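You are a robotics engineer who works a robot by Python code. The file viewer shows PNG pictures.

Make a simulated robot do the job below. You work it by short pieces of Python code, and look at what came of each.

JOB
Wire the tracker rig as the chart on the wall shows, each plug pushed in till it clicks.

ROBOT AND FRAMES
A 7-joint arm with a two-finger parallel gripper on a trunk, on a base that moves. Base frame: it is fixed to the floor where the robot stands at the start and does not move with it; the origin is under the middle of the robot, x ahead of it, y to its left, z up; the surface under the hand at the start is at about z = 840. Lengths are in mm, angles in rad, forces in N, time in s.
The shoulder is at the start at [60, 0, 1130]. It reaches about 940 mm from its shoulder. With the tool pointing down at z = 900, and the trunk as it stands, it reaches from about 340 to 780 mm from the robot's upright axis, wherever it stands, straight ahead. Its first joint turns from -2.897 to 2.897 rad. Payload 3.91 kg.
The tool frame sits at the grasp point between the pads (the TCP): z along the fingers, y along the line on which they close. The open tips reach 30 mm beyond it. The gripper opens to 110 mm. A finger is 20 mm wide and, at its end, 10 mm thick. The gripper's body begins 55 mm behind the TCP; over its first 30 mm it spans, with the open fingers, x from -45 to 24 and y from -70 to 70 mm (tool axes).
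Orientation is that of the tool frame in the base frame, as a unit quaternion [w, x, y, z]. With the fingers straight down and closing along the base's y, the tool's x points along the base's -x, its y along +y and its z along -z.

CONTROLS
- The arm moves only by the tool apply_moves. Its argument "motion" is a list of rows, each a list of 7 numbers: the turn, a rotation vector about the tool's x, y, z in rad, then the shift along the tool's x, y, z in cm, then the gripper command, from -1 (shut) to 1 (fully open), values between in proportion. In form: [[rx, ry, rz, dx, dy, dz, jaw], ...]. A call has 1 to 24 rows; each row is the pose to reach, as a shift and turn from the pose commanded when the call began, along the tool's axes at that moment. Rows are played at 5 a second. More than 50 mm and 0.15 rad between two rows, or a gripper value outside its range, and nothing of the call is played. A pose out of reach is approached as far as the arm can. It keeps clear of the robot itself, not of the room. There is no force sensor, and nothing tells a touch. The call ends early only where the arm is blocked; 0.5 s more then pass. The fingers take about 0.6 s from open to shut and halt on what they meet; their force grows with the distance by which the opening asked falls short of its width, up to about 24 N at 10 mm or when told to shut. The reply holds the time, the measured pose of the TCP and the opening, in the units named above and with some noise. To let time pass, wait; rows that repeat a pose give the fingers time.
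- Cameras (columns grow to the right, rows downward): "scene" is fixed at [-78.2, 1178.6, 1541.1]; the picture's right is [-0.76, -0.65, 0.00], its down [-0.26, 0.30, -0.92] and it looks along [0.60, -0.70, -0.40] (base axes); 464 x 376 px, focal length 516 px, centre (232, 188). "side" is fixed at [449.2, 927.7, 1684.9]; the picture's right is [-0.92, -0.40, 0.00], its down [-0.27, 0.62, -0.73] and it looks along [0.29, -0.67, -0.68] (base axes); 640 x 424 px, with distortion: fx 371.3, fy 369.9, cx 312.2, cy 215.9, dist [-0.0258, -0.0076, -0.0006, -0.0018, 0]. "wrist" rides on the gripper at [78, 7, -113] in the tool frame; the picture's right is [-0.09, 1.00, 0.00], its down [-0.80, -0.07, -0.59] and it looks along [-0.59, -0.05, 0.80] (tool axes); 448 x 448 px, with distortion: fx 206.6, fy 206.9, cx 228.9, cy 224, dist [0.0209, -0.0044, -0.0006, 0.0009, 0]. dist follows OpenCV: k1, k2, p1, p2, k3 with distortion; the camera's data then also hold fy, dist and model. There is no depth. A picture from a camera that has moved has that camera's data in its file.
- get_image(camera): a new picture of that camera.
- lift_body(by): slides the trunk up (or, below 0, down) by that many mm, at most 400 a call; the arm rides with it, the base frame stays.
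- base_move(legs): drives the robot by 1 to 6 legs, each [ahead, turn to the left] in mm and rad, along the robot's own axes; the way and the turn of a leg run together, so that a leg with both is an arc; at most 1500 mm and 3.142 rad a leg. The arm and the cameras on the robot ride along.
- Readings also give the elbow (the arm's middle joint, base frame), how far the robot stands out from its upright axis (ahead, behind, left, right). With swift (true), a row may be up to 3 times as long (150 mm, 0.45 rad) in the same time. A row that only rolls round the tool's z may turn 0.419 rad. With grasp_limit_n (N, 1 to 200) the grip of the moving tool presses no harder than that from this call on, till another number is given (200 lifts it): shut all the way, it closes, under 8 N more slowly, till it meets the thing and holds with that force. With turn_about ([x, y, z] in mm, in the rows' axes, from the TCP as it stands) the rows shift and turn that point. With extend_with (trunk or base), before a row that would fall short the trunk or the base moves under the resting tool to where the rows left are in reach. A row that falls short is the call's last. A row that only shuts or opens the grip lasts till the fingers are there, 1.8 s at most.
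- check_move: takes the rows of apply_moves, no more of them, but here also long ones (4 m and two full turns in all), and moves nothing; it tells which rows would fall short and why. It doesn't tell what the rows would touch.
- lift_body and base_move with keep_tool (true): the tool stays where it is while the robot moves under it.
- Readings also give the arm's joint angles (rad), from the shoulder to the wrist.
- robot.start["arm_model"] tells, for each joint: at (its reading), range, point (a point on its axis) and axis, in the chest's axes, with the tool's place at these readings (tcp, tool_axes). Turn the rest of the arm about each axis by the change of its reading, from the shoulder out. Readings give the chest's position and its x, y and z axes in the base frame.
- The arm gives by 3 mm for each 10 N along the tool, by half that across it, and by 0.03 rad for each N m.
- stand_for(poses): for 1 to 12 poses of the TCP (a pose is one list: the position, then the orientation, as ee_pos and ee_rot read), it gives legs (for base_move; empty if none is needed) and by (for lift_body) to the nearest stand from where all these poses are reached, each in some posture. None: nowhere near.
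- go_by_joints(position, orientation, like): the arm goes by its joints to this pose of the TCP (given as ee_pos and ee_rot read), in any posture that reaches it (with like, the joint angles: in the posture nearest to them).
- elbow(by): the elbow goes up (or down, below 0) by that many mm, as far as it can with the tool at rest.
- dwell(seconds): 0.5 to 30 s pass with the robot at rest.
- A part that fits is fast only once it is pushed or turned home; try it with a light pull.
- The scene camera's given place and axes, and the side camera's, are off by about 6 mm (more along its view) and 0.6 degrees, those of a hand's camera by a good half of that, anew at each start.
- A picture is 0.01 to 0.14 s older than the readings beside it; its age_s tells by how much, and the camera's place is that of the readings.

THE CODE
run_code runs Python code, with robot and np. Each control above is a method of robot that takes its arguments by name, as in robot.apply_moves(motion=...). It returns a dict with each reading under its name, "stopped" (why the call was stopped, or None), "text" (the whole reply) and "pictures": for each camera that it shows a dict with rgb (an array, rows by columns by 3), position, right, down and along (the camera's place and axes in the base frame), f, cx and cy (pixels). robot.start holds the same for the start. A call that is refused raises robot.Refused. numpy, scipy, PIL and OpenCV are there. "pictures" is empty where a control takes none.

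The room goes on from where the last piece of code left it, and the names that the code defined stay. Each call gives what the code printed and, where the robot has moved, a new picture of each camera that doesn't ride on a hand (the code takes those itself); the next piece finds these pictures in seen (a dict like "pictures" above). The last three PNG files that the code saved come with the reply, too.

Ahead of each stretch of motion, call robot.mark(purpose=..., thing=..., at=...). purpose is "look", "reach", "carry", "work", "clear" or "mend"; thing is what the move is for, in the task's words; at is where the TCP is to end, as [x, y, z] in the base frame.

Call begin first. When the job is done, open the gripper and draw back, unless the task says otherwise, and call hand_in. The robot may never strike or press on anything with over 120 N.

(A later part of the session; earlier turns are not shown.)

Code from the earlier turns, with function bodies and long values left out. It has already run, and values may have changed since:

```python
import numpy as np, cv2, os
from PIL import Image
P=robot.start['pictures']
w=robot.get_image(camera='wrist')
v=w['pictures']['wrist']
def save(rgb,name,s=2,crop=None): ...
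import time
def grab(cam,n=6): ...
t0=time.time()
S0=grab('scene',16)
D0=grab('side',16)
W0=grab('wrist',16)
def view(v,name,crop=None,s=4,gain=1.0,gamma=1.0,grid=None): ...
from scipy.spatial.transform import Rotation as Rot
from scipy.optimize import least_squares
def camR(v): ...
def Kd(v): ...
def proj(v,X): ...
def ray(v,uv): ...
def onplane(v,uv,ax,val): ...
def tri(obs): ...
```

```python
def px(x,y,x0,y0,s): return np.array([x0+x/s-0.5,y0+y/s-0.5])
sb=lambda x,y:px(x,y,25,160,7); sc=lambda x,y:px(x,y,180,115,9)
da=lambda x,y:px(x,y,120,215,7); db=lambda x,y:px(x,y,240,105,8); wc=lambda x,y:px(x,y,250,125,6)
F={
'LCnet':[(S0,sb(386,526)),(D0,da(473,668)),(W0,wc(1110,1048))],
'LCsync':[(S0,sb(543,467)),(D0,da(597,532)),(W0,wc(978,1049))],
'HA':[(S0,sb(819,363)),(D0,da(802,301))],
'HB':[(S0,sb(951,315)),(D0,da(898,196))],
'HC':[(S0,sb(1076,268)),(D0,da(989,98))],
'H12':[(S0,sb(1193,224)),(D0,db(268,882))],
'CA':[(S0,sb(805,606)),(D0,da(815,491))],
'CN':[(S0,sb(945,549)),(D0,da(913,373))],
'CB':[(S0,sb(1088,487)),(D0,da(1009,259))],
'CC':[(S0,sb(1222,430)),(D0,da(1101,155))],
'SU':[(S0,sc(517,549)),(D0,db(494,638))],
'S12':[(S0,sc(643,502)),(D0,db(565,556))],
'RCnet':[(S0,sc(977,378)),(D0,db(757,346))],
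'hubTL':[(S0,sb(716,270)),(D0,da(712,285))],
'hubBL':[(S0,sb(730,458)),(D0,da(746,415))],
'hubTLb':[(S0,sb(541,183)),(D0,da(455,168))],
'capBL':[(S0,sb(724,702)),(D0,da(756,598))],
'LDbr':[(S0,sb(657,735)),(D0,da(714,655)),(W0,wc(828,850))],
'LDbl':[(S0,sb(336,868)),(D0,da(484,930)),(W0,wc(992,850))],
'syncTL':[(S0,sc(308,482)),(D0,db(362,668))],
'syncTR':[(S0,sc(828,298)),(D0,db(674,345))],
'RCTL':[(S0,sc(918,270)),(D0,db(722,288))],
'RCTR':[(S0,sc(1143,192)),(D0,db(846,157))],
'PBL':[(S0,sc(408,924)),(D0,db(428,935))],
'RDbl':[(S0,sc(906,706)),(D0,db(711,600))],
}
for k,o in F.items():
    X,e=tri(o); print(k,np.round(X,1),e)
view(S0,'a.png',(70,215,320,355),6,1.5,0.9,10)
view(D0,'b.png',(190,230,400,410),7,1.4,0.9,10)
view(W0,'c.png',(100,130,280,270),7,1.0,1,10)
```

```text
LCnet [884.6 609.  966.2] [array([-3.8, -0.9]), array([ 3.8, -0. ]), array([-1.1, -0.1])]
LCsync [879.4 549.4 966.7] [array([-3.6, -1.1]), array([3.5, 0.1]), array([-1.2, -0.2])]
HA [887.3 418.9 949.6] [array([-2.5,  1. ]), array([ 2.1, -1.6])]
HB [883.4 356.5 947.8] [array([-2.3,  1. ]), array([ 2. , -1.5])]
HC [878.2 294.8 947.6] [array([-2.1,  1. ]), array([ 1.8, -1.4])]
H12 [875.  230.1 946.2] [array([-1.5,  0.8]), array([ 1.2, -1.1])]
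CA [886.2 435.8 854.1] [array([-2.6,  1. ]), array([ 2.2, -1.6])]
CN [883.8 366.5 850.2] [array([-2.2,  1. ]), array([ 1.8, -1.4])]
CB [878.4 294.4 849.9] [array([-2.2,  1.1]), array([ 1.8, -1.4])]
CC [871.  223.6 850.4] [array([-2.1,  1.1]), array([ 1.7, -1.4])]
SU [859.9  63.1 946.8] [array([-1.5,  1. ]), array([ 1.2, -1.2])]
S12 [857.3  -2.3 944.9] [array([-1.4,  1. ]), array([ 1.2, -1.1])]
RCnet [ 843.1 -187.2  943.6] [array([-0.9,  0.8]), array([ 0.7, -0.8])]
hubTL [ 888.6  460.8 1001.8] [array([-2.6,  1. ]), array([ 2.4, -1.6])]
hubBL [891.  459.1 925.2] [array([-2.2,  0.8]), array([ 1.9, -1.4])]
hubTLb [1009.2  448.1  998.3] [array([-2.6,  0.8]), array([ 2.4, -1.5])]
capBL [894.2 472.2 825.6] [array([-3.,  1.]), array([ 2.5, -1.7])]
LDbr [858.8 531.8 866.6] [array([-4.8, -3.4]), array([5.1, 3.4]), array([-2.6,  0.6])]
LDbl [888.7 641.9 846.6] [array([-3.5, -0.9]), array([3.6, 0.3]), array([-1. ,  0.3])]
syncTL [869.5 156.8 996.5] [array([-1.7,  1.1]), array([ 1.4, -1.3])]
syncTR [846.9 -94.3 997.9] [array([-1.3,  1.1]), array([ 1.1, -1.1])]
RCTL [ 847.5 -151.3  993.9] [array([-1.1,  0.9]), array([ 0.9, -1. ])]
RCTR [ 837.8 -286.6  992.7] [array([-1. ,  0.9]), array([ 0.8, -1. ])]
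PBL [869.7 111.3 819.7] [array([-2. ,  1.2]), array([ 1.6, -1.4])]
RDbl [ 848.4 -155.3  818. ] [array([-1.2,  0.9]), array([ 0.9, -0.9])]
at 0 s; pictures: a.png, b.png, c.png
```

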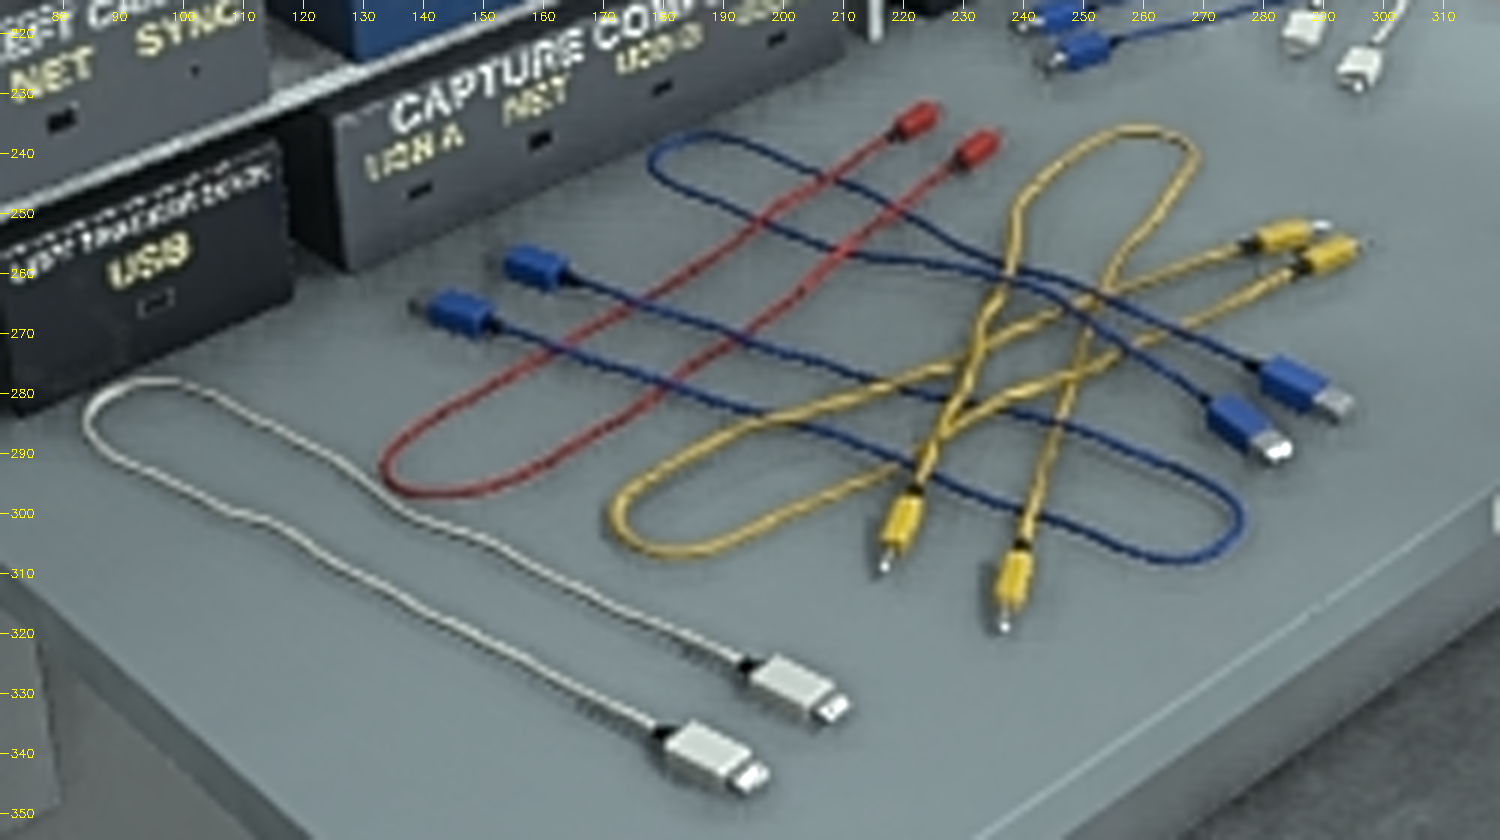

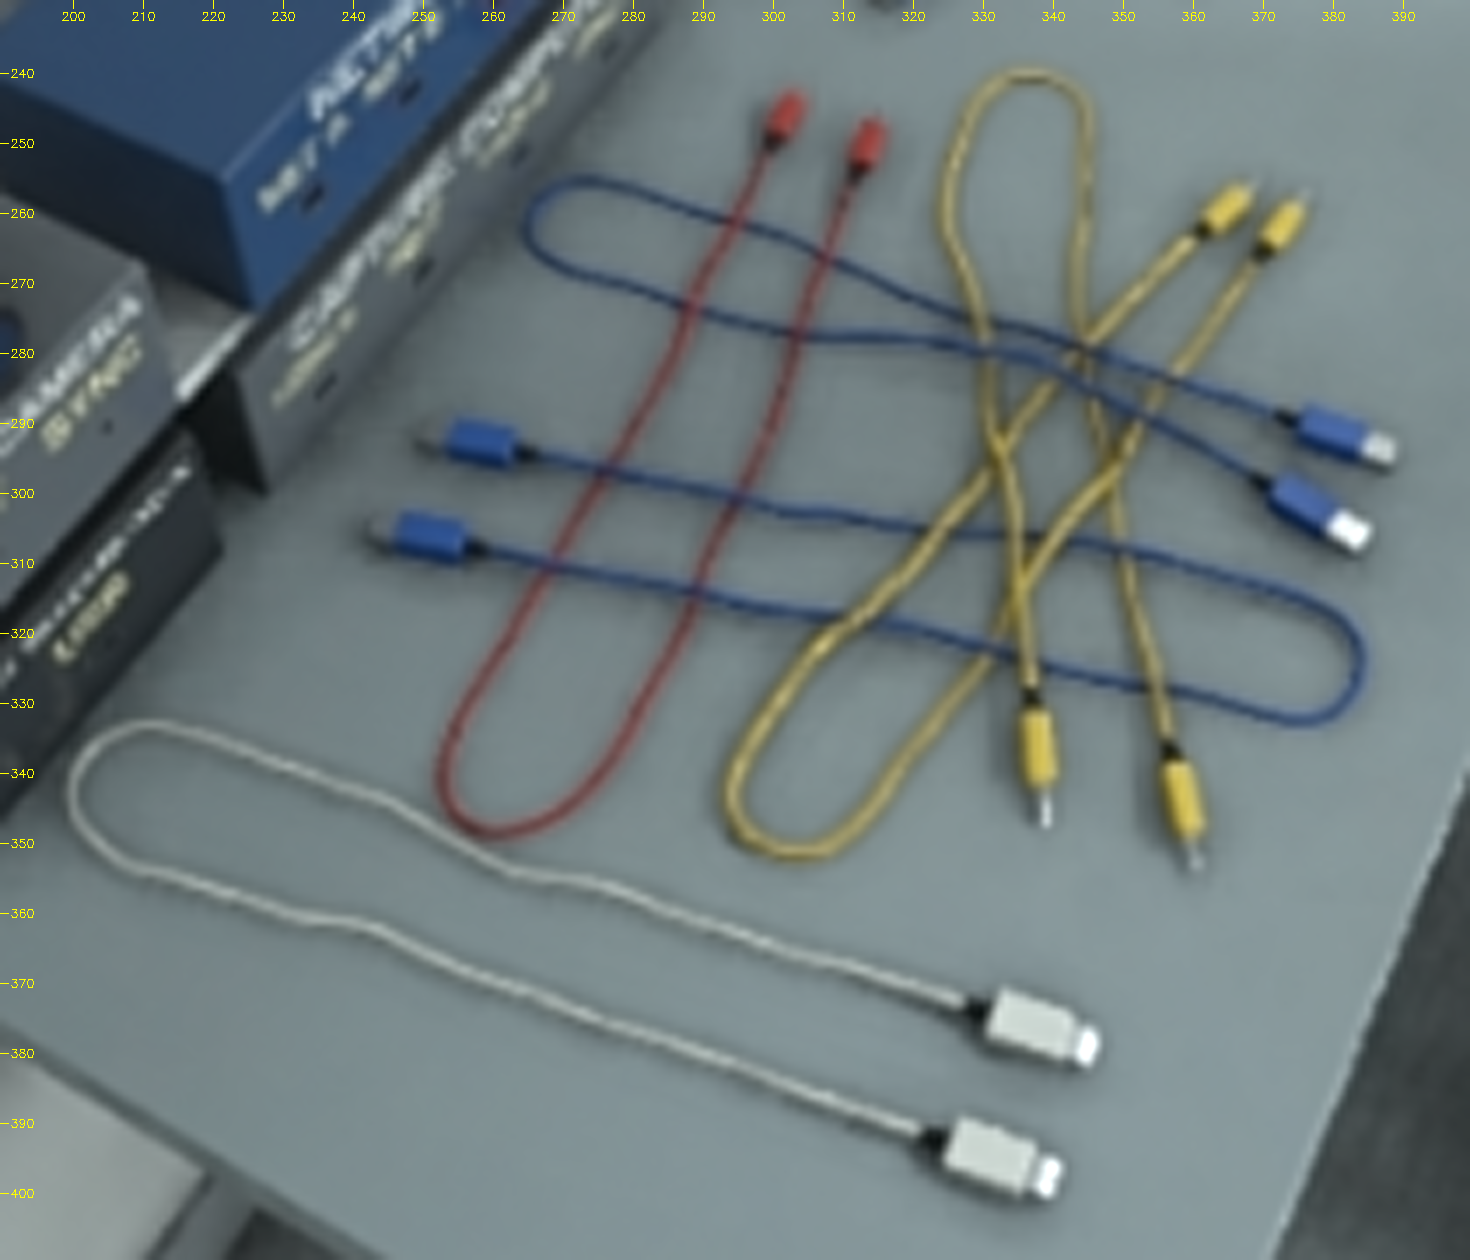

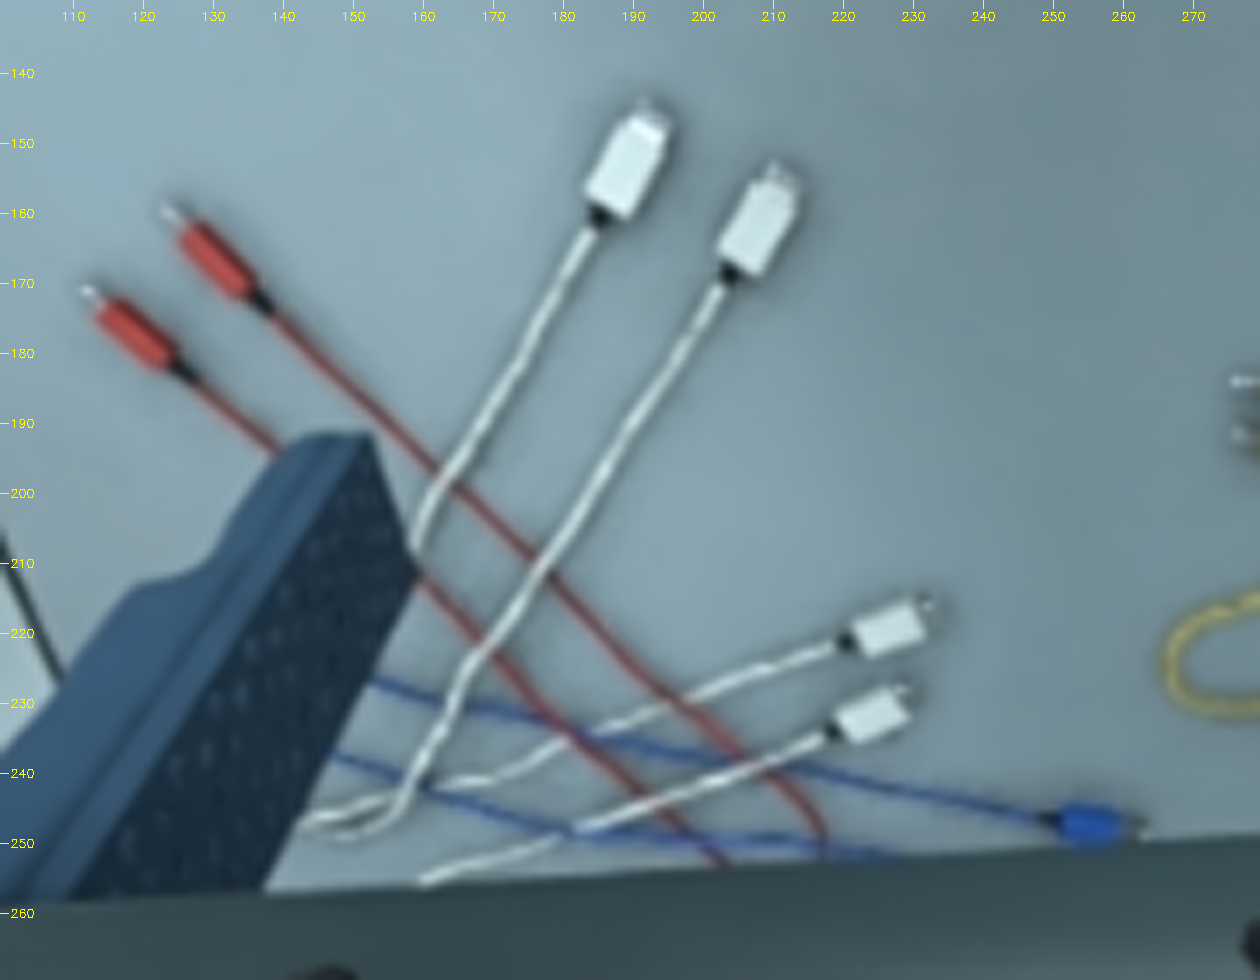

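```python
view(S0,'a.png',(230,170,400,255),8,1.4,0.9,10)
view(D0,'b.png',(300,150,465,245),8,1.4,0.9,10)
```

```text
at 0 s; pictures: a.png, b.png
```

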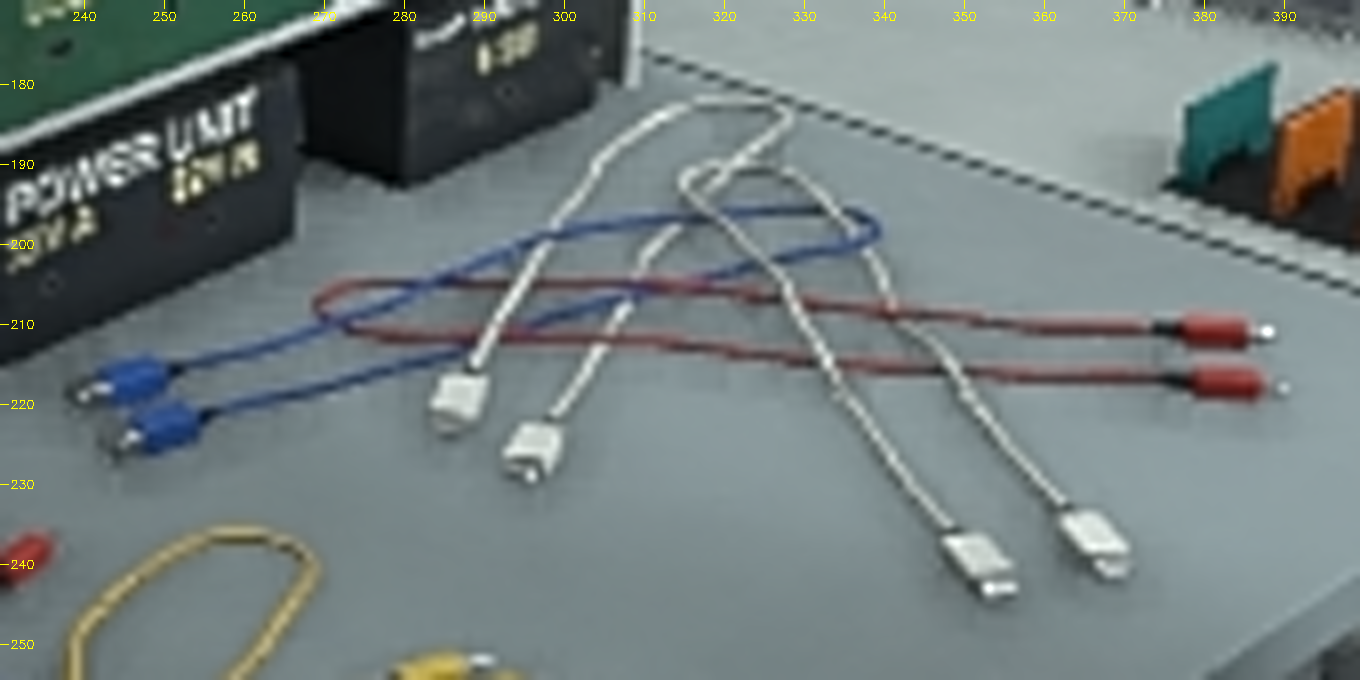

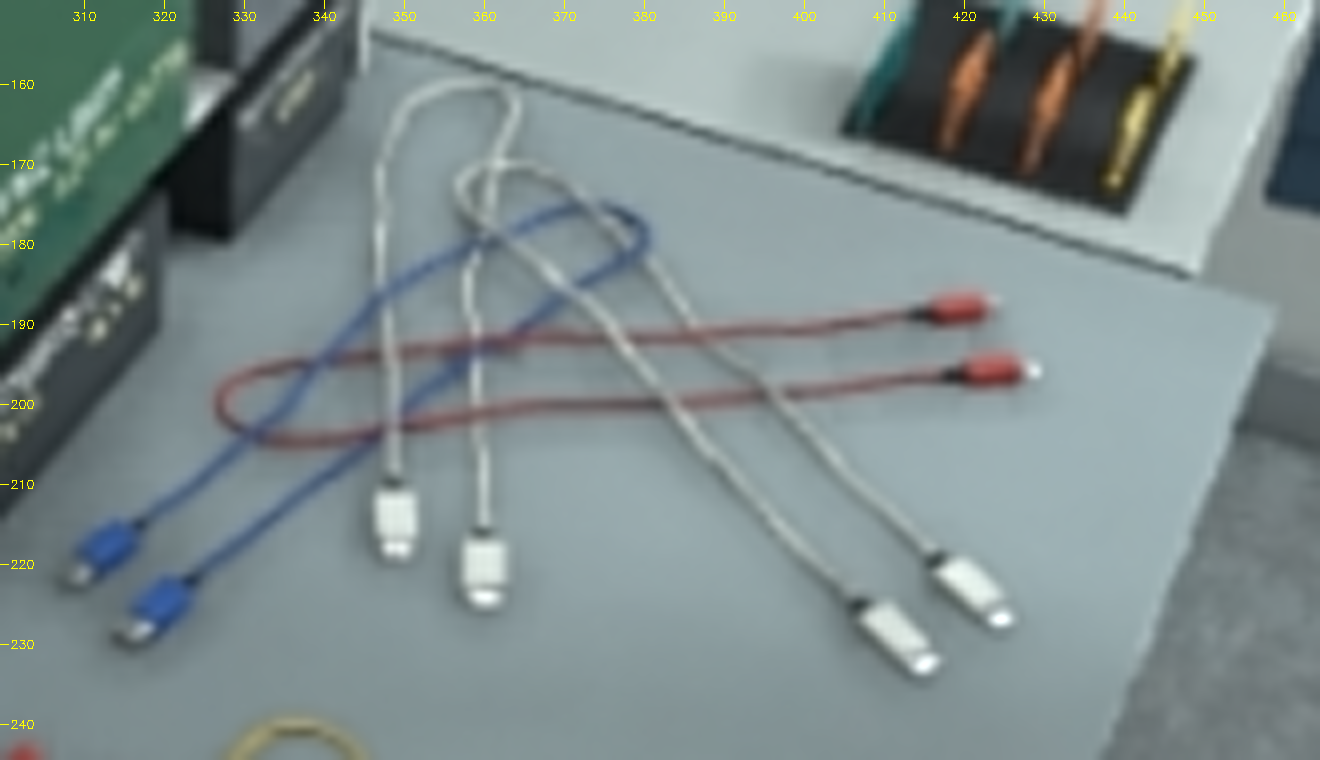

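```python
s1=lambda x,y:px(x,y,70,215,6); d1=lambda x,y:px(x,y,190,230,7); w1=lambda x,y:px(x,y,100,130,7)
s2=lambda x,y:px(x,y,230,170,8); d2=lambda x,y:px(x,y,300,150,8)
G={
'W1a':[(S0,s1(789,684)),(D0,d1(1031,1026))],
'W1b':[(S0,s1(707,753)),(D0,d1(990,1155))],
'B1a':[(S0,s1(535,267)),(D0,d1(481,443))],
'B1b':[(S0,s1(459,312)),(D0,d1(431,538))],
'B2a':[(S0,s1(1291,381)),(D0,d1(1332,433)),(W0,wc(484,230))],
'B2b':[(S0,s1(1238,423)),(D0,d1(1304,505)),(W0,wc(583,222))],
'R1a':[(S0,s1(917,119)),(D0,d1(787,115))],
'R1b':[(S0,s1(978,148)),(D0,d1(869,143)),(W0,wc(250,688))],
'Y1a':[(S0,s1(903,523)),(D0,d1(1038,747)),(W0,wc(902,330))],
'Y1b':[(S0,s1(1014,578)),(D0,d1(1183,797)),(W0,wc(954,197))],
'Y2a':[(S0,s1(1284,235)),(D0,d1(1226,208)),(W0,wc(216,417))],
'Y2b':[(S0,s1(1331,254)),(D0,d1(1283,225)),(W0,wc(219,364))],
'B3a':[(S0,s2(135,378)),(D0,d2(108,546))],
'B3b':[(S0,s2(168,425)),(D0,d2(162,601)),(W0,w1(1090,824))],
'W2a':[(S0,s2(460,395)),(D0,d2(396,514)),(W0,w1(871,717))],
'W2b':[(S0,s2(535,445)),(D0,d2(485,563)),(W0,w1(888,629))],
'W3a':[(S0,s2(976,558)),(D0,d2(891,632)),(W0,w1(756,232))],
'W3b':[(S0,s2(1093,535)),(D0,d2(967,584)),(W0,w1(625,176))],
'R2a':[(S0,s2(1213,330)),(D0,d2(959,310)),(W0,w1(136,335))],
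'R2b':[(S0,s2(1227,383)),(D0,d2(992,371)),(W0,w1(217,259))],
}
FF={k:v for k,v in F.items() if k!='LDbr'}; FF.update(G)
def pert(v,p):
    R=camR(v)@Rot.from_rotvec(p[:3]).as_matrix(); o=dict(v); o['position']=v['position']+p[3:6]
    o['right'],o['down'],o['along']=R[:,0],R[:,1],R[:,2]; return o
names=list(FF); X0=np.array([tri(FF[k])[0] for k in names]); cams=[S0,D0,W0]
ci={id(c):i for i,c in enumerate(cams)}
gi=[names.index(k) for k in G]
def res(p):
    cs=[pert(c,p[6*i:6*i+6]) for i,c in enumerate(cams)]; X=p[19:].reshape(-1,3); r=[]
    for j,k in enumerate(names):
        for v,uv in FF[k]: r+=list((proj(cs[ci[id(v)]],X[j])-uv)/0.3)
    for i,(a,b) in enumerate([(0.008,6),(0.008,6),(0.004,3)]): r+=list(p[6*i:6*i+3]/a)+list(p[6*i+3:6*i+6]/b)
    r+=list((X[gi,2]-p[18])/1.0)
    up=[names.index(k) for k in ['LCnet','LCsync','HA','HB','HC','H12','SU','S12','RCnet']]
    r+=list((X[up,2]-X[up,2].mean())/1.0)
    return np.array(r)
sol=least_squares(res,np.r_[np.zeros(18),845,X0.ravel()],loss='soft_l1')
print(np.round(sol.x[:18].reshape(3,6),4),sol.x[18],np.sqrt(np.mean(sol.fun**2)))
Xs=dict(zip(names,sol.x[19:].reshape(-1,3)))
for k in names: print(k,np.round(Xs[k],1))
Sc,Dc,Wc=[pert(c,sol.x[6*i:6*i+6]) for i,c in enumerate(cams)]
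def ortho(v,z,xr=(380,900),yr=(-350,720),s=1.4):
    ys=np.arange(yr[1],yr[0],-1/s); xs=np.arange(xr[1],xr[0],-1/s)
    Y,X=np.meshgrid(ys,xs); Pp=np.stack([X,Y,np.full_like(X,z)],-1); uv=proj(v,Pp).astype(np.float32)
    a=cv2.remap(v['f32'] if 'f32' in v else v['rgb'].astype(np.float32),uv[...,0],uv[...,1],cv2.INTER_CUBIC)
    a[((Pp-v['position'])@v['along'])<=0]=0
    return a
def annot(a,xr,yr,s,step=50,gain=1.3):
    a=np.ascontiguousarray(np.clip(a*gain,0,255).astype(np.uint8))
    for x in range(int(np.ceil(xr[0]/step)*step),int(xr[1]),step):
        r=int((xr[1]-x)*s); cv2.line(a,(0,r),(10,r),(255,255,0),1); cv2.putText(a,str(x),(12,r+4),0,0.4,(255,255,0),1)
    for y in range(int(np.ceil(yr[0]/step)*step),int(yr[1]),step):
        c=int((yr[1]-y)*s); cv2.line(a,(c,a.shape[0]-10),(c,a.shape[0]),(255,255,0),1); cv2.putText(a,str(y),(c-12,a.shape[0]-14),0,0.4,(255,255,0),1)
    return a
Image.fromarray(annot(ortho(Dc,sol.x[18]),(380,900),(-350,720),1.4)).save('a.png')
```

```text
[[-5.0000e-04 -8.0000e-03  2.2000e-03 -1.7187e+00  1.5436e+00  5.8990e-01]
 [-7.9000e-03  5.3000e-03 -1.8000e-03  1.4716e+00 -4.4625e+00  7.0920e-01]
 [-1.9000e-03 -5.6000e-03 -2.2000e-03  5.6200e-02  5.2940e-01 -3.2450e-01]] 846.627256614646 0.4443238316507916
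LCnet [887.2 610.7 962.8]
LCsync [881.6 551.2 963.3]
HA [873.1 436.3 962.7]
HB [867.7 377.1 962.5]
HC [862.  317.6 962.7]
H12 [857.4 256.5 962.7]
CA [872.6 452.5 868.3]
CN [869.  386.  865.7]
CB [862.6 316.8 866.5]
CC [854.3 249.2 868.1]
SU [842.2  95.3 963.2]
S12 [838.1  34.6 962.9]
RCnet [ 822.7 -140.5  963. ]
hubTL [ 875.5  476.2 1013.1]
hubBL [877.8 474.5 937.6]
hubTLb [ 991.4  465.6 1011.1]
capBL [880.8 487.9 839.9]
LDbl [891.8 643.7 842.2]
syncTL [ 851.7  186.  1011.9]
syncTR [ 826.8  -52.2 1015.4]
RCTL [ 826.8 -105.8 1011.9]
RCTR [ 816.2 -233.3 1011.6]
PBL [851.4 142.5 839.9]
RDbl [ 827.5 -109.5  841.7]
W1a [538.9 568.1 846.8]
W1b [535.8 611.2 846.3]
B1a [814.3 439.5 846.5]
B1b [810.5 484.7 846.8]
B2a [514.4 303.9 847.4]
B2b [514.6 339.9 846.9]
R1a [777.1 236.  846.6]
R1b [738.  237.1 846.3]
Y1a [571.2 474.  846.9]
Y1b [518.5 472.  846.7]
Y2a [585.9 209.9 846.2]
Y2b [561.4 209.3 846.1]
B3a [795.6 107.5 846.5]
B3b [761.3 130.7 847. ]
W2a [693.2  42.7 847.2]
W2b [650.8  54.5 846.1]
W3a [488.7  26.9 846.2]
W3b [466.3 -12.1 846.7]
R2a [ 505.9 -189.1  846.8]
R2b [ 482.7 -152.   846.5]
at 0 s; pictures: a.png
```

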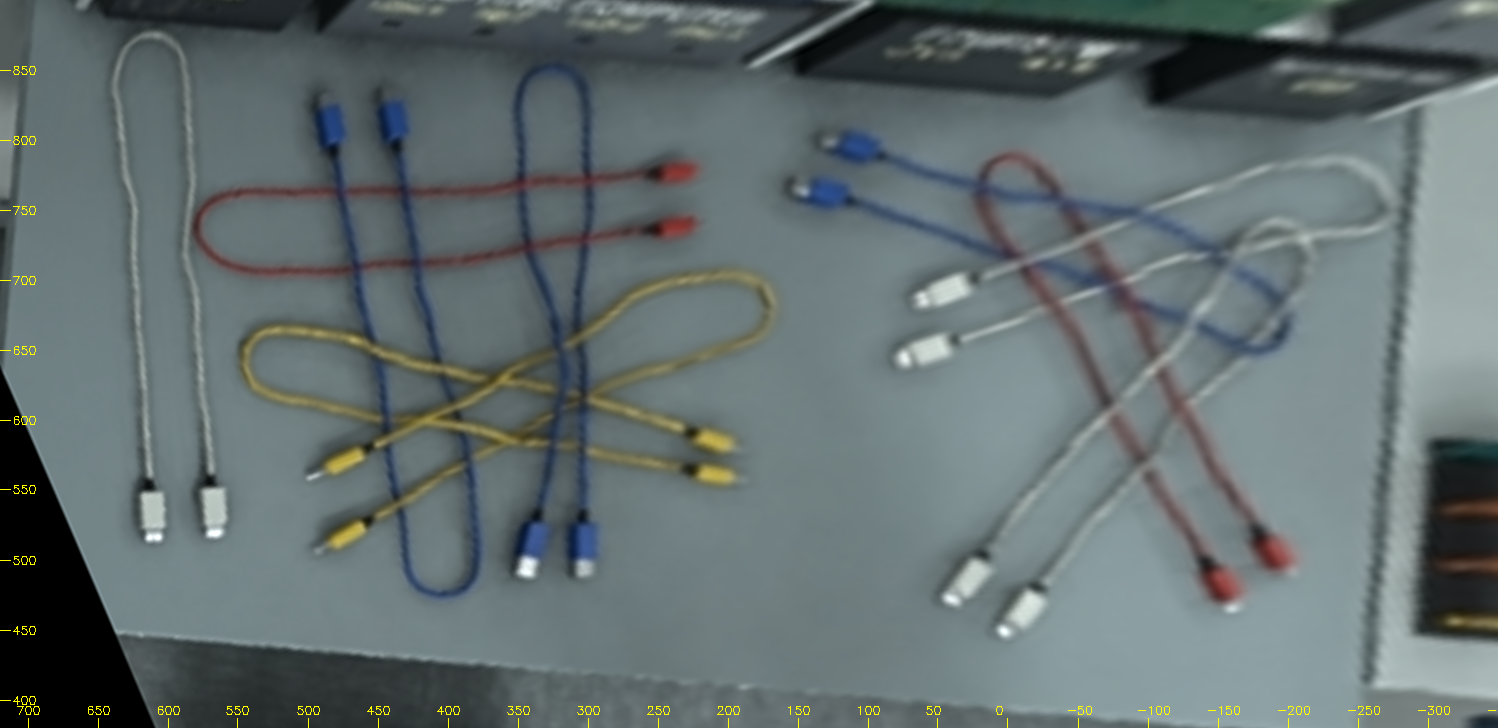

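```python
AM=robot.start['arm_model']; Q0=np.array(AM['at']); AX=np.array(AM['axis']); AX/=np.linalg.norm(AX,axis=1)[:,None]; PT=np.array(AM['point']); RNG=np.array(AM['range'])
TCP0=np.array(AM['tcp']); TR0=np.array(AM['tool_axes']).T
def fk(q,jac=False):
    R=np.eye(3); t=np.zeros(3); axs=[];pts=[]
    for i in range(7):
        axs.append(R@AX[i]); pts.append(R@PT[i]+t)
        Ri=cv2.Rodrigues(AX[i]*(q[i]-Q0[i]))[0]
        t=t+R@(PT[i]-Ri@PT[i]); R=R@Ri
    p=R@TCP0+t; Rt=R@TR0
    if jac:
        axs=np.array(axs);pts=np.array(pts)
        return p,Rt,np.vstack([np.cross(axs,p-pts).T/300,axs.T]),pts
    return p,Rt
def ik(p,R,q,qref=None,it=60):
    q=np.array(q,float); qref=np.array([0,0.4,0,1.4,0,1.0,0]) if qref is None else qref
    for k in range(it):
        pp,RR,J,_=fk(q,True); e=np.r_[(p-pp)/300,Rot.from_matrix(R@RR.T).as_rotvec()]
        Ji=J.T@np.linalg.inv(J@J.T+1e-3*np.eye(6))
        g=np.zeros(7); g[2]=-q[2]*0.2
        mid=RNG.mean(1);h=(RNG[:,1]-RNG[:,0])/2; g-=0.15*((q-mid)/h)**7
        dq=Ji@e+((np.eye(7)-Ji@J)@g if k<it-8 else 0)
        dq*=min(1,0.3/max(np.abs(dq).max(),1e-9)); q=np.clip(q+dq,RNG[:,0],RNG[:,1])
    pp,RR=fk(q); return q,np.linalg.norm(p-pp)+300*np.linalg.norm(Rot.from_matrix(R@RR.T).as_rotvec())
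UP=np.array([0,0,1.])
def fl(psi): return np.array([np.cos(psi),np.sin(psi),0]),np.array([-np.sin(psi),np.cos(psi),0])
def Rtool(psi,th):
    f,l=fl(psi); z=f*np.sin(th)-UP*np.cos(th); return np.array([np.cross(l,z),l,z]).T
up=np.array([Xs[k] for k in ['LCnet','LCsync','HA','HB','HC','H12','SU','S12','RCnet']])
cf=np.polyfit(up[:,1],up[:,0],1); print(cf); PSI=-np.arctan(cf[0]); 
def onface(v,uv,off=0):
    f,l=fl(PSI); r=ray(v,uv); t=((np.array([cf[1],0,0])-v['position'])@f+off)/(r@f); return v['position']+r*t
SK={k:onface(Sc,o[0][1]) for k,o in F.items() if k in ['LCnet','LCsync','HA','HB','HC','H12','CA','CN','CB','CC','SU','S12','RCnet']}
for k,uv in dict(LD=sb(497,739),SL=sc(390,597),SR=sc(762,460),RCsync=sc(1084,336),PA=sc(508,811),PB=sc(688,744),RD=sc(1022,598)).items(): SK[k]=onface(Sc,uv)
for k in SK: print(k,np.round(SK[k],1))
HD=dict(W1a=181,W1b=182,B1a=8,B1b=8,B2a=180,B2b=168,R1a=-85,R1b=-85,Y1a=117,Y1b=120,Y2a=-107,Y2b=-98,B3a=78,B3b=78,W2a=107,W2b=107,W3a=143,W3b=145,R2a=-145,R2b=-148)
TH=np.radians(30)
def test(bx,by,bh,cz=1129):
    Rb=Rot.from_euler('z',bh).as_matrix(); out={}
    for k,(c,psi) in list({k:(SK[k]-fl(PSI)[0]*17,PSI) for k in SK}.items())+[(k,(Xs[k],np.radians(HD[k]))) for k in HD]:
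        R=Rtool(psi,TH); p=c-R[:,2]*27
        pl=Rb.T@(p-[bx,by,cz]); Rl=Rb.T@R; az=np.arctan2(pl[1],pl[0]-60); best=None
        d=(psi-bh-az+np.pi)%(2*np.pi)-np.pi
        for j7 in ([-d] if abs(d)<2.2 else [-d,-d+np.sign(d)*2*np.pi]):
            q,e=ik(pl,Rl,[-az,0.4,0,1.4,0,1.0,np.clip(j7,-2.9,2.9)])
            if best is None or e<best[1]-0.5: best=(q,e)
        out[k]=best
    return out
for k,(q,e) in test(130,265,PSI).items(): print(k,np.round(q,2),round(e,1))
for uv in [(1337,500),(1303,745),(1310,752)]: print(onplane(Dc,np.array(uv)/2.5,2,969))
```

```text
[8.60380988e-02 8.34836851e+02]
LCnet [887.4 610.4 962.7]
LCsync [882.2 550.8 962.7]
HA [872.4 436.5 963. ]
HB [867.3 376.9 962.4]
HC [862.1 317.2 962.4]
H12 [857.1 258.2 962.5]
CA [873.7 451.4 867.4]
CN [868.1 387.  866.4]
CB [862.1 316.9 866.9]
CC [856.1 247.  866.9]
SU [843.   94.8 963.3]
S12 [837.8  34.9 963.2]
RCnet [ 822.8 -139.4  962.8]
LD [884.8 580.6 866.7]
SL [847.9 152.3 963.1]
SR [832.7 -24.5 962.3]
RCsync [ 817.6 -200.6  963.6]
PA [843.4  99.2 869. ]
PB [835.8  10.9 865.4]
RD [ 820.1 -171.1  866.9]
LCnet [-0.66  1.02 -0.01  1.03 -0.48  0.71  0.96] 0.0
LCsync [-0.59  0.92 -0.01  1.24 -0.5   0.59  0.95] 0.0
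HA [-0.44  0.79 -0.03  1.52 -0.49  0.4   0.83] 0.0
HB [-0.35  0.74 -0.05  1.61 -0.42  0.32  0.69] 0.0
HC [-0.25  0.71 -0.05  1.67 -0.31  0.25  0.5 ] 0.0
H12 [-0.13  0.69 -0.03  1.71 -0.16  0.22  0.25] 0.0
CA [-0.52  0.97 -0.12  1.48 -0.54  0.26  0.97] 0.0
CN [-0.45  0.93 -0.16  1.59 -0.38  0.15  0.75] 0.0
CB [-0.31  0.9  -0.14  1.67 -0.19  0.08  0.44] 0.0
CC [-0.13  0.87 -0.06  1.71 -0.06  0.04  0.16] 0.0
SU [ 0.24  0.71  0.05  1.68  0.29  0.25 -0.47] 0.0
S12 [ 0.34  0.74  0.05  1.62  0.41  0.31 -0.67] 0.0
RCnet [ 0.58  0.91  0.01  1.26  0.5   0.57 -0.95] 0.0
LD [-0.63  1.12 -0.03  1.14 -0.57  0.52  1.08] 0.0
SL [ 0.12  0.69  0.03  1.71  0.14  0.22 -0.23] 0.0
SR [ 0.43  0.78  0.04  1.53  0.48  0.38 -0.82] 0.0
RCsync [ 0.65  1.01  0.01  1.05  0.48  0.7  -0.96] 0.0
PA [ 0.29  0.89  0.13  1.67  0.17  0.07 -0.4 ] 0.0
PB [ 0.46  0.94  0.16  1.57  0.4   0.16 -0.78] 0.0
RD [ 0.63  1.11  0.03  1.15  0.58  0.51 -1.08] 0.0
W1a [-0.52  0.97  0.22  1.59  0.12  1.04 -2.64] 0.0
W1b [-0.62  1.01  0.19  1.49  0.16  1.09 -2.61] 0.0
B1a [-0.49  0.92 -0.13  1.69 -0.09  0.02  0.31] 0.0
B1b [-0.6   0.95 -0.17  1.64 -0.19  0.06  0.5 ] 0.0
B2a [ 0.12  0.84  0.38  2.03 -0.28  0.87 -2.77] 0.0
B2b [ 0.06  0.83  0.33  2.03 -0.1   0.81 -2.7 ] 0.0
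R1a [-0.28  1.   -0.05  1.48 -0.67  0.82  2.16] 0.0
R1b [-0.31  0.94 -0.08  1.65 -0.71  0.75  2.24] 0.0
Y1a [-0.19  0.81  0.18  2.01  0.73  0.59 -2.47] 0.0
Y1b [-0.14  0.77  0.26  2.16  0.75  0.49 -2.55] 0.0
Y2a [-0.41  0.8  -0.22  2.06 -0.56  0.61  2.53] 0.0
Y2b [-0.5   0.77 -0.28  2.19 -0.7   0.48  2.56] 0.0
B3a [ 0.37  1.12  0.04  1.2   0.56  1.02 -2.14] 0.0
B3b [ 0.37  1.03  0.06  1.42  0.6   0.91 -2.21] 0.0
W2a [ 0.54  1.1   0.14  1.26  0.24  1.19 -2.54] 0.0
W2b [ 0.59  1.02  0.17  1.47  0.22  1.08 -2.57] 0.0
W3a [ 0.27  0.91 -0.39  1.84  0.33  1.    2.84] 0.0
W3b [ 0.38  0.91 -0.36  1.82  0.24  1.    2.8 ] 0.0
R2a [ 0.61  0.96 -0.08  1.58 -0.63  0.82  2.27] 0.0
R2b [ 0.56  0.91 -0.11  1.73 -0.62  0.77  2.36] 0.0
[ 163.94591012 -112.70351643  969.        ]
[196.6000703 282.3339269 969.       ]
[190.36118689 288.03737563 969.        ]
at 0 s; pictures: none, as the robot has not moved
```

```python
for b in [(130,265,PSI,1030),(110,245,PSI,1030),(130,230,PSI,1000)]:
    o=test(*b); print(b)
    for k in ['LCnet','LD','CC','H12','RCsync','RD','W1a','B1a','B2a','B2b','W3a','W3b','W2a','R2a','Y2b']: print('  ',k,np.round(o[k][0],2),round(o[k][1],1))
for i in range(4):
    v=robot.get_image(camera='wrist')['pictures']['wrist']; print(v['position'],v['along'],v['age_s'])
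def q2R(q): return Rot.from_quat([q[1],q[2],q[3],q[0]]).as_matrix()
def R2q(R): x,y,z,w=Rot.from_matrix(R).as_quat(); return [w,x,y,z]
def rel(p0,R0,p,R,jaw): return [float(a) for a in Rot.from_matrix(R0.T@R).as_rotvec()]+[float(a) for a in R0.T@(p-p0)/10]+[float(jaw)]
p0=np.array(robot.start['ee_pos']); R0=q2R(robot.start['ee_rot'])
for psi_end in [2.9,3.1,3.3]:
    rows=[]
    for s in np.linspace(0,1,9)[1:]:
        rows.append(rel(p0,R0,p0+(np.array([400,0,1000])-p0)*s,Rtool(psi_end*s,TH*s),0))
    r=robot.check_move(motion=rows); print(psi_end,r['text'])
print(r.keys())
```

```text
(130, 265, np.float64(-0.0858267361959657), 1030)
   LCnet [-0.66  0.92 -0.    0.95 -0.4   0.89  0.85] 0.0
   LD [-0.62  0.96 -0.01  1.15 -0.49  0.65  0.96] 0.0
   CC [-0.1   0.69 -0.03  1.72 -0.12  0.22  0.2 ] 0.0
   H12 [-0.11  0.54 -0.    1.65 -0.12  0.43  0.2 ] 0.0
   RCsync [ 0.65  0.91  0.    0.97  0.4   0.88 -0.85] 0.0
   RD [ 0.62  0.96  0.01  1.16  0.49  0.64 -0.95] 0.0
   W1a [-0.55  0.78  0.17  1.62  0.18  1.2  -2.64] 0.0
   B1a [-0.44  0.72 -0.06  1.71 -0.25  0.19  0.41] 0.0
   B2a [ 0.09  0.59  0.34  2.05 -0.12  1.05 -2.9 ] 0.0
   B2b [ 0.01  0.58  0.27  2.06  0.05  1.02 -2.8 ] 0.0
   W3a [ 0.29  0.68 -0.36  1.87  0.2   1.16  2.93] 0.0
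   W3b [ 0.41  0.69 -0.32  1.84  0.12  1.16  2.88] 0.0
   W2a [ 0.53  0.93  0.11  1.29  0.26  1.33 -2.51] 0.0
   R2a [ 0.63  0.77 -0.04  1.61 -0.6   0.97  2.17] 0.0
   Y2b [-0.33  0.49 -0.1   2.22 -0.71  0.74  2.47] 0.0
(110, 245, np.float64(-0.0858267361959657), 1030)
   LCnet [-0.66  1.04 -0.    0.7  -0.37  1.    0.8 ] 0.0
   LD [-0.63  1.05 -0.01  0.97 -0.45  0.74  0.91] 0.0
   CC [-0.14  0.73 -0.03  1.63 -0.17  0.27  0.27] 0.0
   H12 [-0.14  0.59 -0.    1.56 -0.15  0.47  0.26] 0.0
   RCsync [ 0.61  0.92  0.    0.95  0.38  0.87 -0.8 ] 0.0
   RD [ 0.58  0.97  0.01  1.14  0.46  0.63 -0.89] 0.0
   W1a [-0.58  0.83  0.16  1.49  0.18  1.26 -2.62] 0.0
   B1a [-0.45  0.77 -0.05  1.61 -0.27  0.25  0.44] 0.0
   B2a [ 0.03  0.62  0.32  1.98 -0.1   1.09 -2.88] 0.0
   B2b [-0.05  0.61  0.25  1.98  0.07  1.05 -2.78] 0.0
   W3a [ 0.79  0.69  0.35  1.85 -0.18  1.17 -2.91] 0.0
   W3b [ 0.34  0.7  -0.34  1.83  0.16  1.18  2.9 ] 0.0
   W2a [ 0.48  0.95  0.1   1.25  0.29  1.34 -2.48] 0.0
   R2a [ 0.58  0.78 -0.05  1.6  -0.57  0.99  2.2 ] 0.0
   Y2b [-0.37  0.52 -0.09  2.14 -0.66  0.78  2.45] 0.0
(130, 230, np.float64(-0.0858267361959657), 1000)
   LCnet [-0.7   0.99 -0.    0.72 -0.38  1.04  0.83] 0.0
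   LD [-0.67  0.99 -0.    1.01 -0.45  0.77  0.93] 0.0
   CC [-0.17  0.64 -0.02  1.7  -0.21  0.29  0.34] 0.0
   H12 [-0.17  0.51 -0.    1.61 -0.17  0.51  0.3 ] 0.0
   RCsync [ 0.61  0.81  0.    1.07  0.39  0.86 -0.81] 0.0
   RD [ 0.58  0.86  0.01  1.27  0.47  0.62 -0.91] 0.0
   W1a [-0.63  0.77  0.14  1.52  0.22  1.29 -2.6 ] 0.0
   B1a [-0.49  0.7  -0.04  1.66 -0.32  0.29  0.52] 0.0
   B2a [-0.03  0.52  0.29  2.03 -0.03  1.12 -2.89] 0.0
   B2b [-0.11  0.52  0.22  2.03  0.13  1.09 -2.78] 0.0
   W3a [ 0.78  0.58  0.34  1.94 -0.14  1.18 -2.94] 0.0
   W3b [ 0.34  0.59 -0.33  1.92  0.12  1.19  2.93] 0.0
   W2a [ 0.47  0.84  0.1   1.37  0.3   1.33 -2.48] 0.0
   R2a [ 0.58  0.68 -0.04  1.69 -0.58  1.    2.2 ] 0.0
   Y2b [-0.4   0.43 -0.08  2.19 -0.62  0.84  2.45] 0.0
[ 324.7   92.7 1310. ] [ 0.5917 -0.0524 -0.8045] 0.045
[ 324.7   92.7 1310. ] [ 0.5917 -0.0524 -0.8045] 0.045
[ 324.7   92.7 1310. ] [ 0.5917 -0.0524 -0.8045] 0.045
[ 324.7   92.7 1310. ] [ 0.5917 -0.0524 -0.8045] 0.045
2.9 every row is in reach
3.1 every row is in reach
3.3 every row is in reach
dict_keys(['stopped', 'text', 'every row is in reach', 'pictures'])
at 0 s; pictures: scene, side
```

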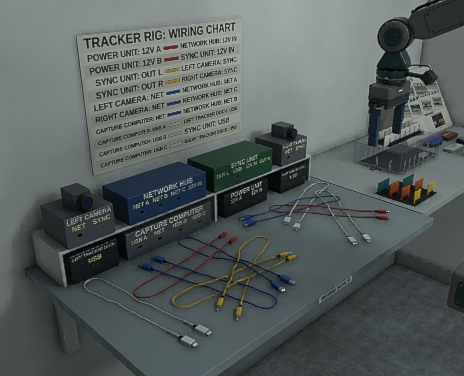

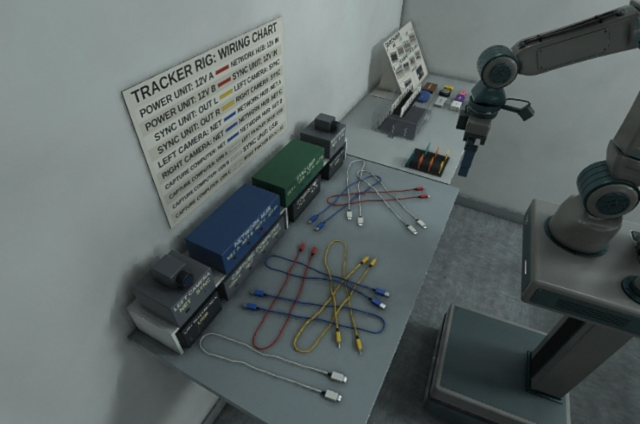

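```python
ST={}
def upd(r):
    ST.update(p=np.array(r['ee_pos'],float),R=q2R(r['ee_rot']),w=r['gripper_width'],q=np.array(r['joint angles']),t=r['t'],r=r); return r
def brief(r=None):
    r=r or ST['r']; R=ST['R']; T=ST['p']+30*R[:,2]
    print('t',r['t'],'tip',np.round(T,1),'psi %.1f th %.1f roll %.1f'%(np.degrees(np.arctan2(-R[0,1],R[1,1])),np.degrees(np.arcsin(-R[2,0])),np.degrees(np.arcsin(R[2,1]))),'w',r['gripper_width'],'q',np.round(ST['q'],2),'stop:',r['stopped'])
al=1.45; rr=100; be=PSI
d=(260-rr*(np.cos(be)-np.cos(al)))/np.sin(al); print(d,d*np.cos(al)+rr*(np.sin(al)-np.sin(be)))
robot.mark(purpose='reach',thing='blue cable plug',at=[537,311,1097])
r=upd(robot.base_move(legs=[[0,al],[float(d),0],[float(rr*(al-be)),float(be-al)]])); print(r['text'])
WV=[]
def wshot(n=8,tag=''):
    v=grab('wrist',n); v['tp']=ST['p'].copy(); v['tR']=ST['R'].copy(); v['w']=ST['w']; v['tag']=tag; WV.append(v); return v
upd(robot.start); W0['tp']=ST['p'].copy(); W0['tR']=ST['R'].copy(); W0['w']=ST['w']; W0['tag']='start'; WV.append(W0); upd(r)
v=wshot(10,'stand')
if r['stopped'] is None:
    r=upd(robot.lift_body(by=-100)); print(r['text'])
    v=wshot(10,'stand low')
view(v,'a.png',None,2.5)
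```

```text
173.68399919445153 128.77284251191998
t: 9.0
ee_pos: [537.5, 316.1, 1196.8]
ee_rot: [0.0, 0.04, 0.999, 0.0]
gripper_width: 109.8
joint angles: [-0.098, -0.051, 0.143, 2.044, 0.007, 1.148, 0.237]
elbow: [206.7, 262.8, 1510.5]
trunk travel left (down, up): [-575.0, 35.0]
robot x, y, heading: [125.5, 261.1, -0.075]
stands out: [451.0, 250.0, 259.0, 258.0]
chest position: [129.3, 261.5, 1130.0]
chest axes: [[0.9967, -0.081, -0.0002], [0.081, 0.9967, -0.0001], [0.0002, 0.0001, 1.0]]
t: 10.8
ee_pos: [538.2, 313.8, 1097.6]
ee_rot: [0.0, 0.04, 0.999, 0.0]
gripper_width: 109.8
joint angles: [-0.115, -0.051, 0.126, 2.044, 0.007, 1.148, 0.237]
elbow: [206.6, 261.1, 1411.1]
trunk travel left (down, up): [-475.0, 135.0]
robot x, y, heading: [125.5, 261.1, -0.075]
stands out: [451.0, 250.0, 259.0, 258.0]
chest position: [130.2, 261.7, 1029.5]
chest axes: [[0.9967, -0.081, -0.0001], [0.081, 0.9967, 0.0], [0.0001, 0.0, 1.0]]
at 11 s; pictures: scene, side, a.png
```

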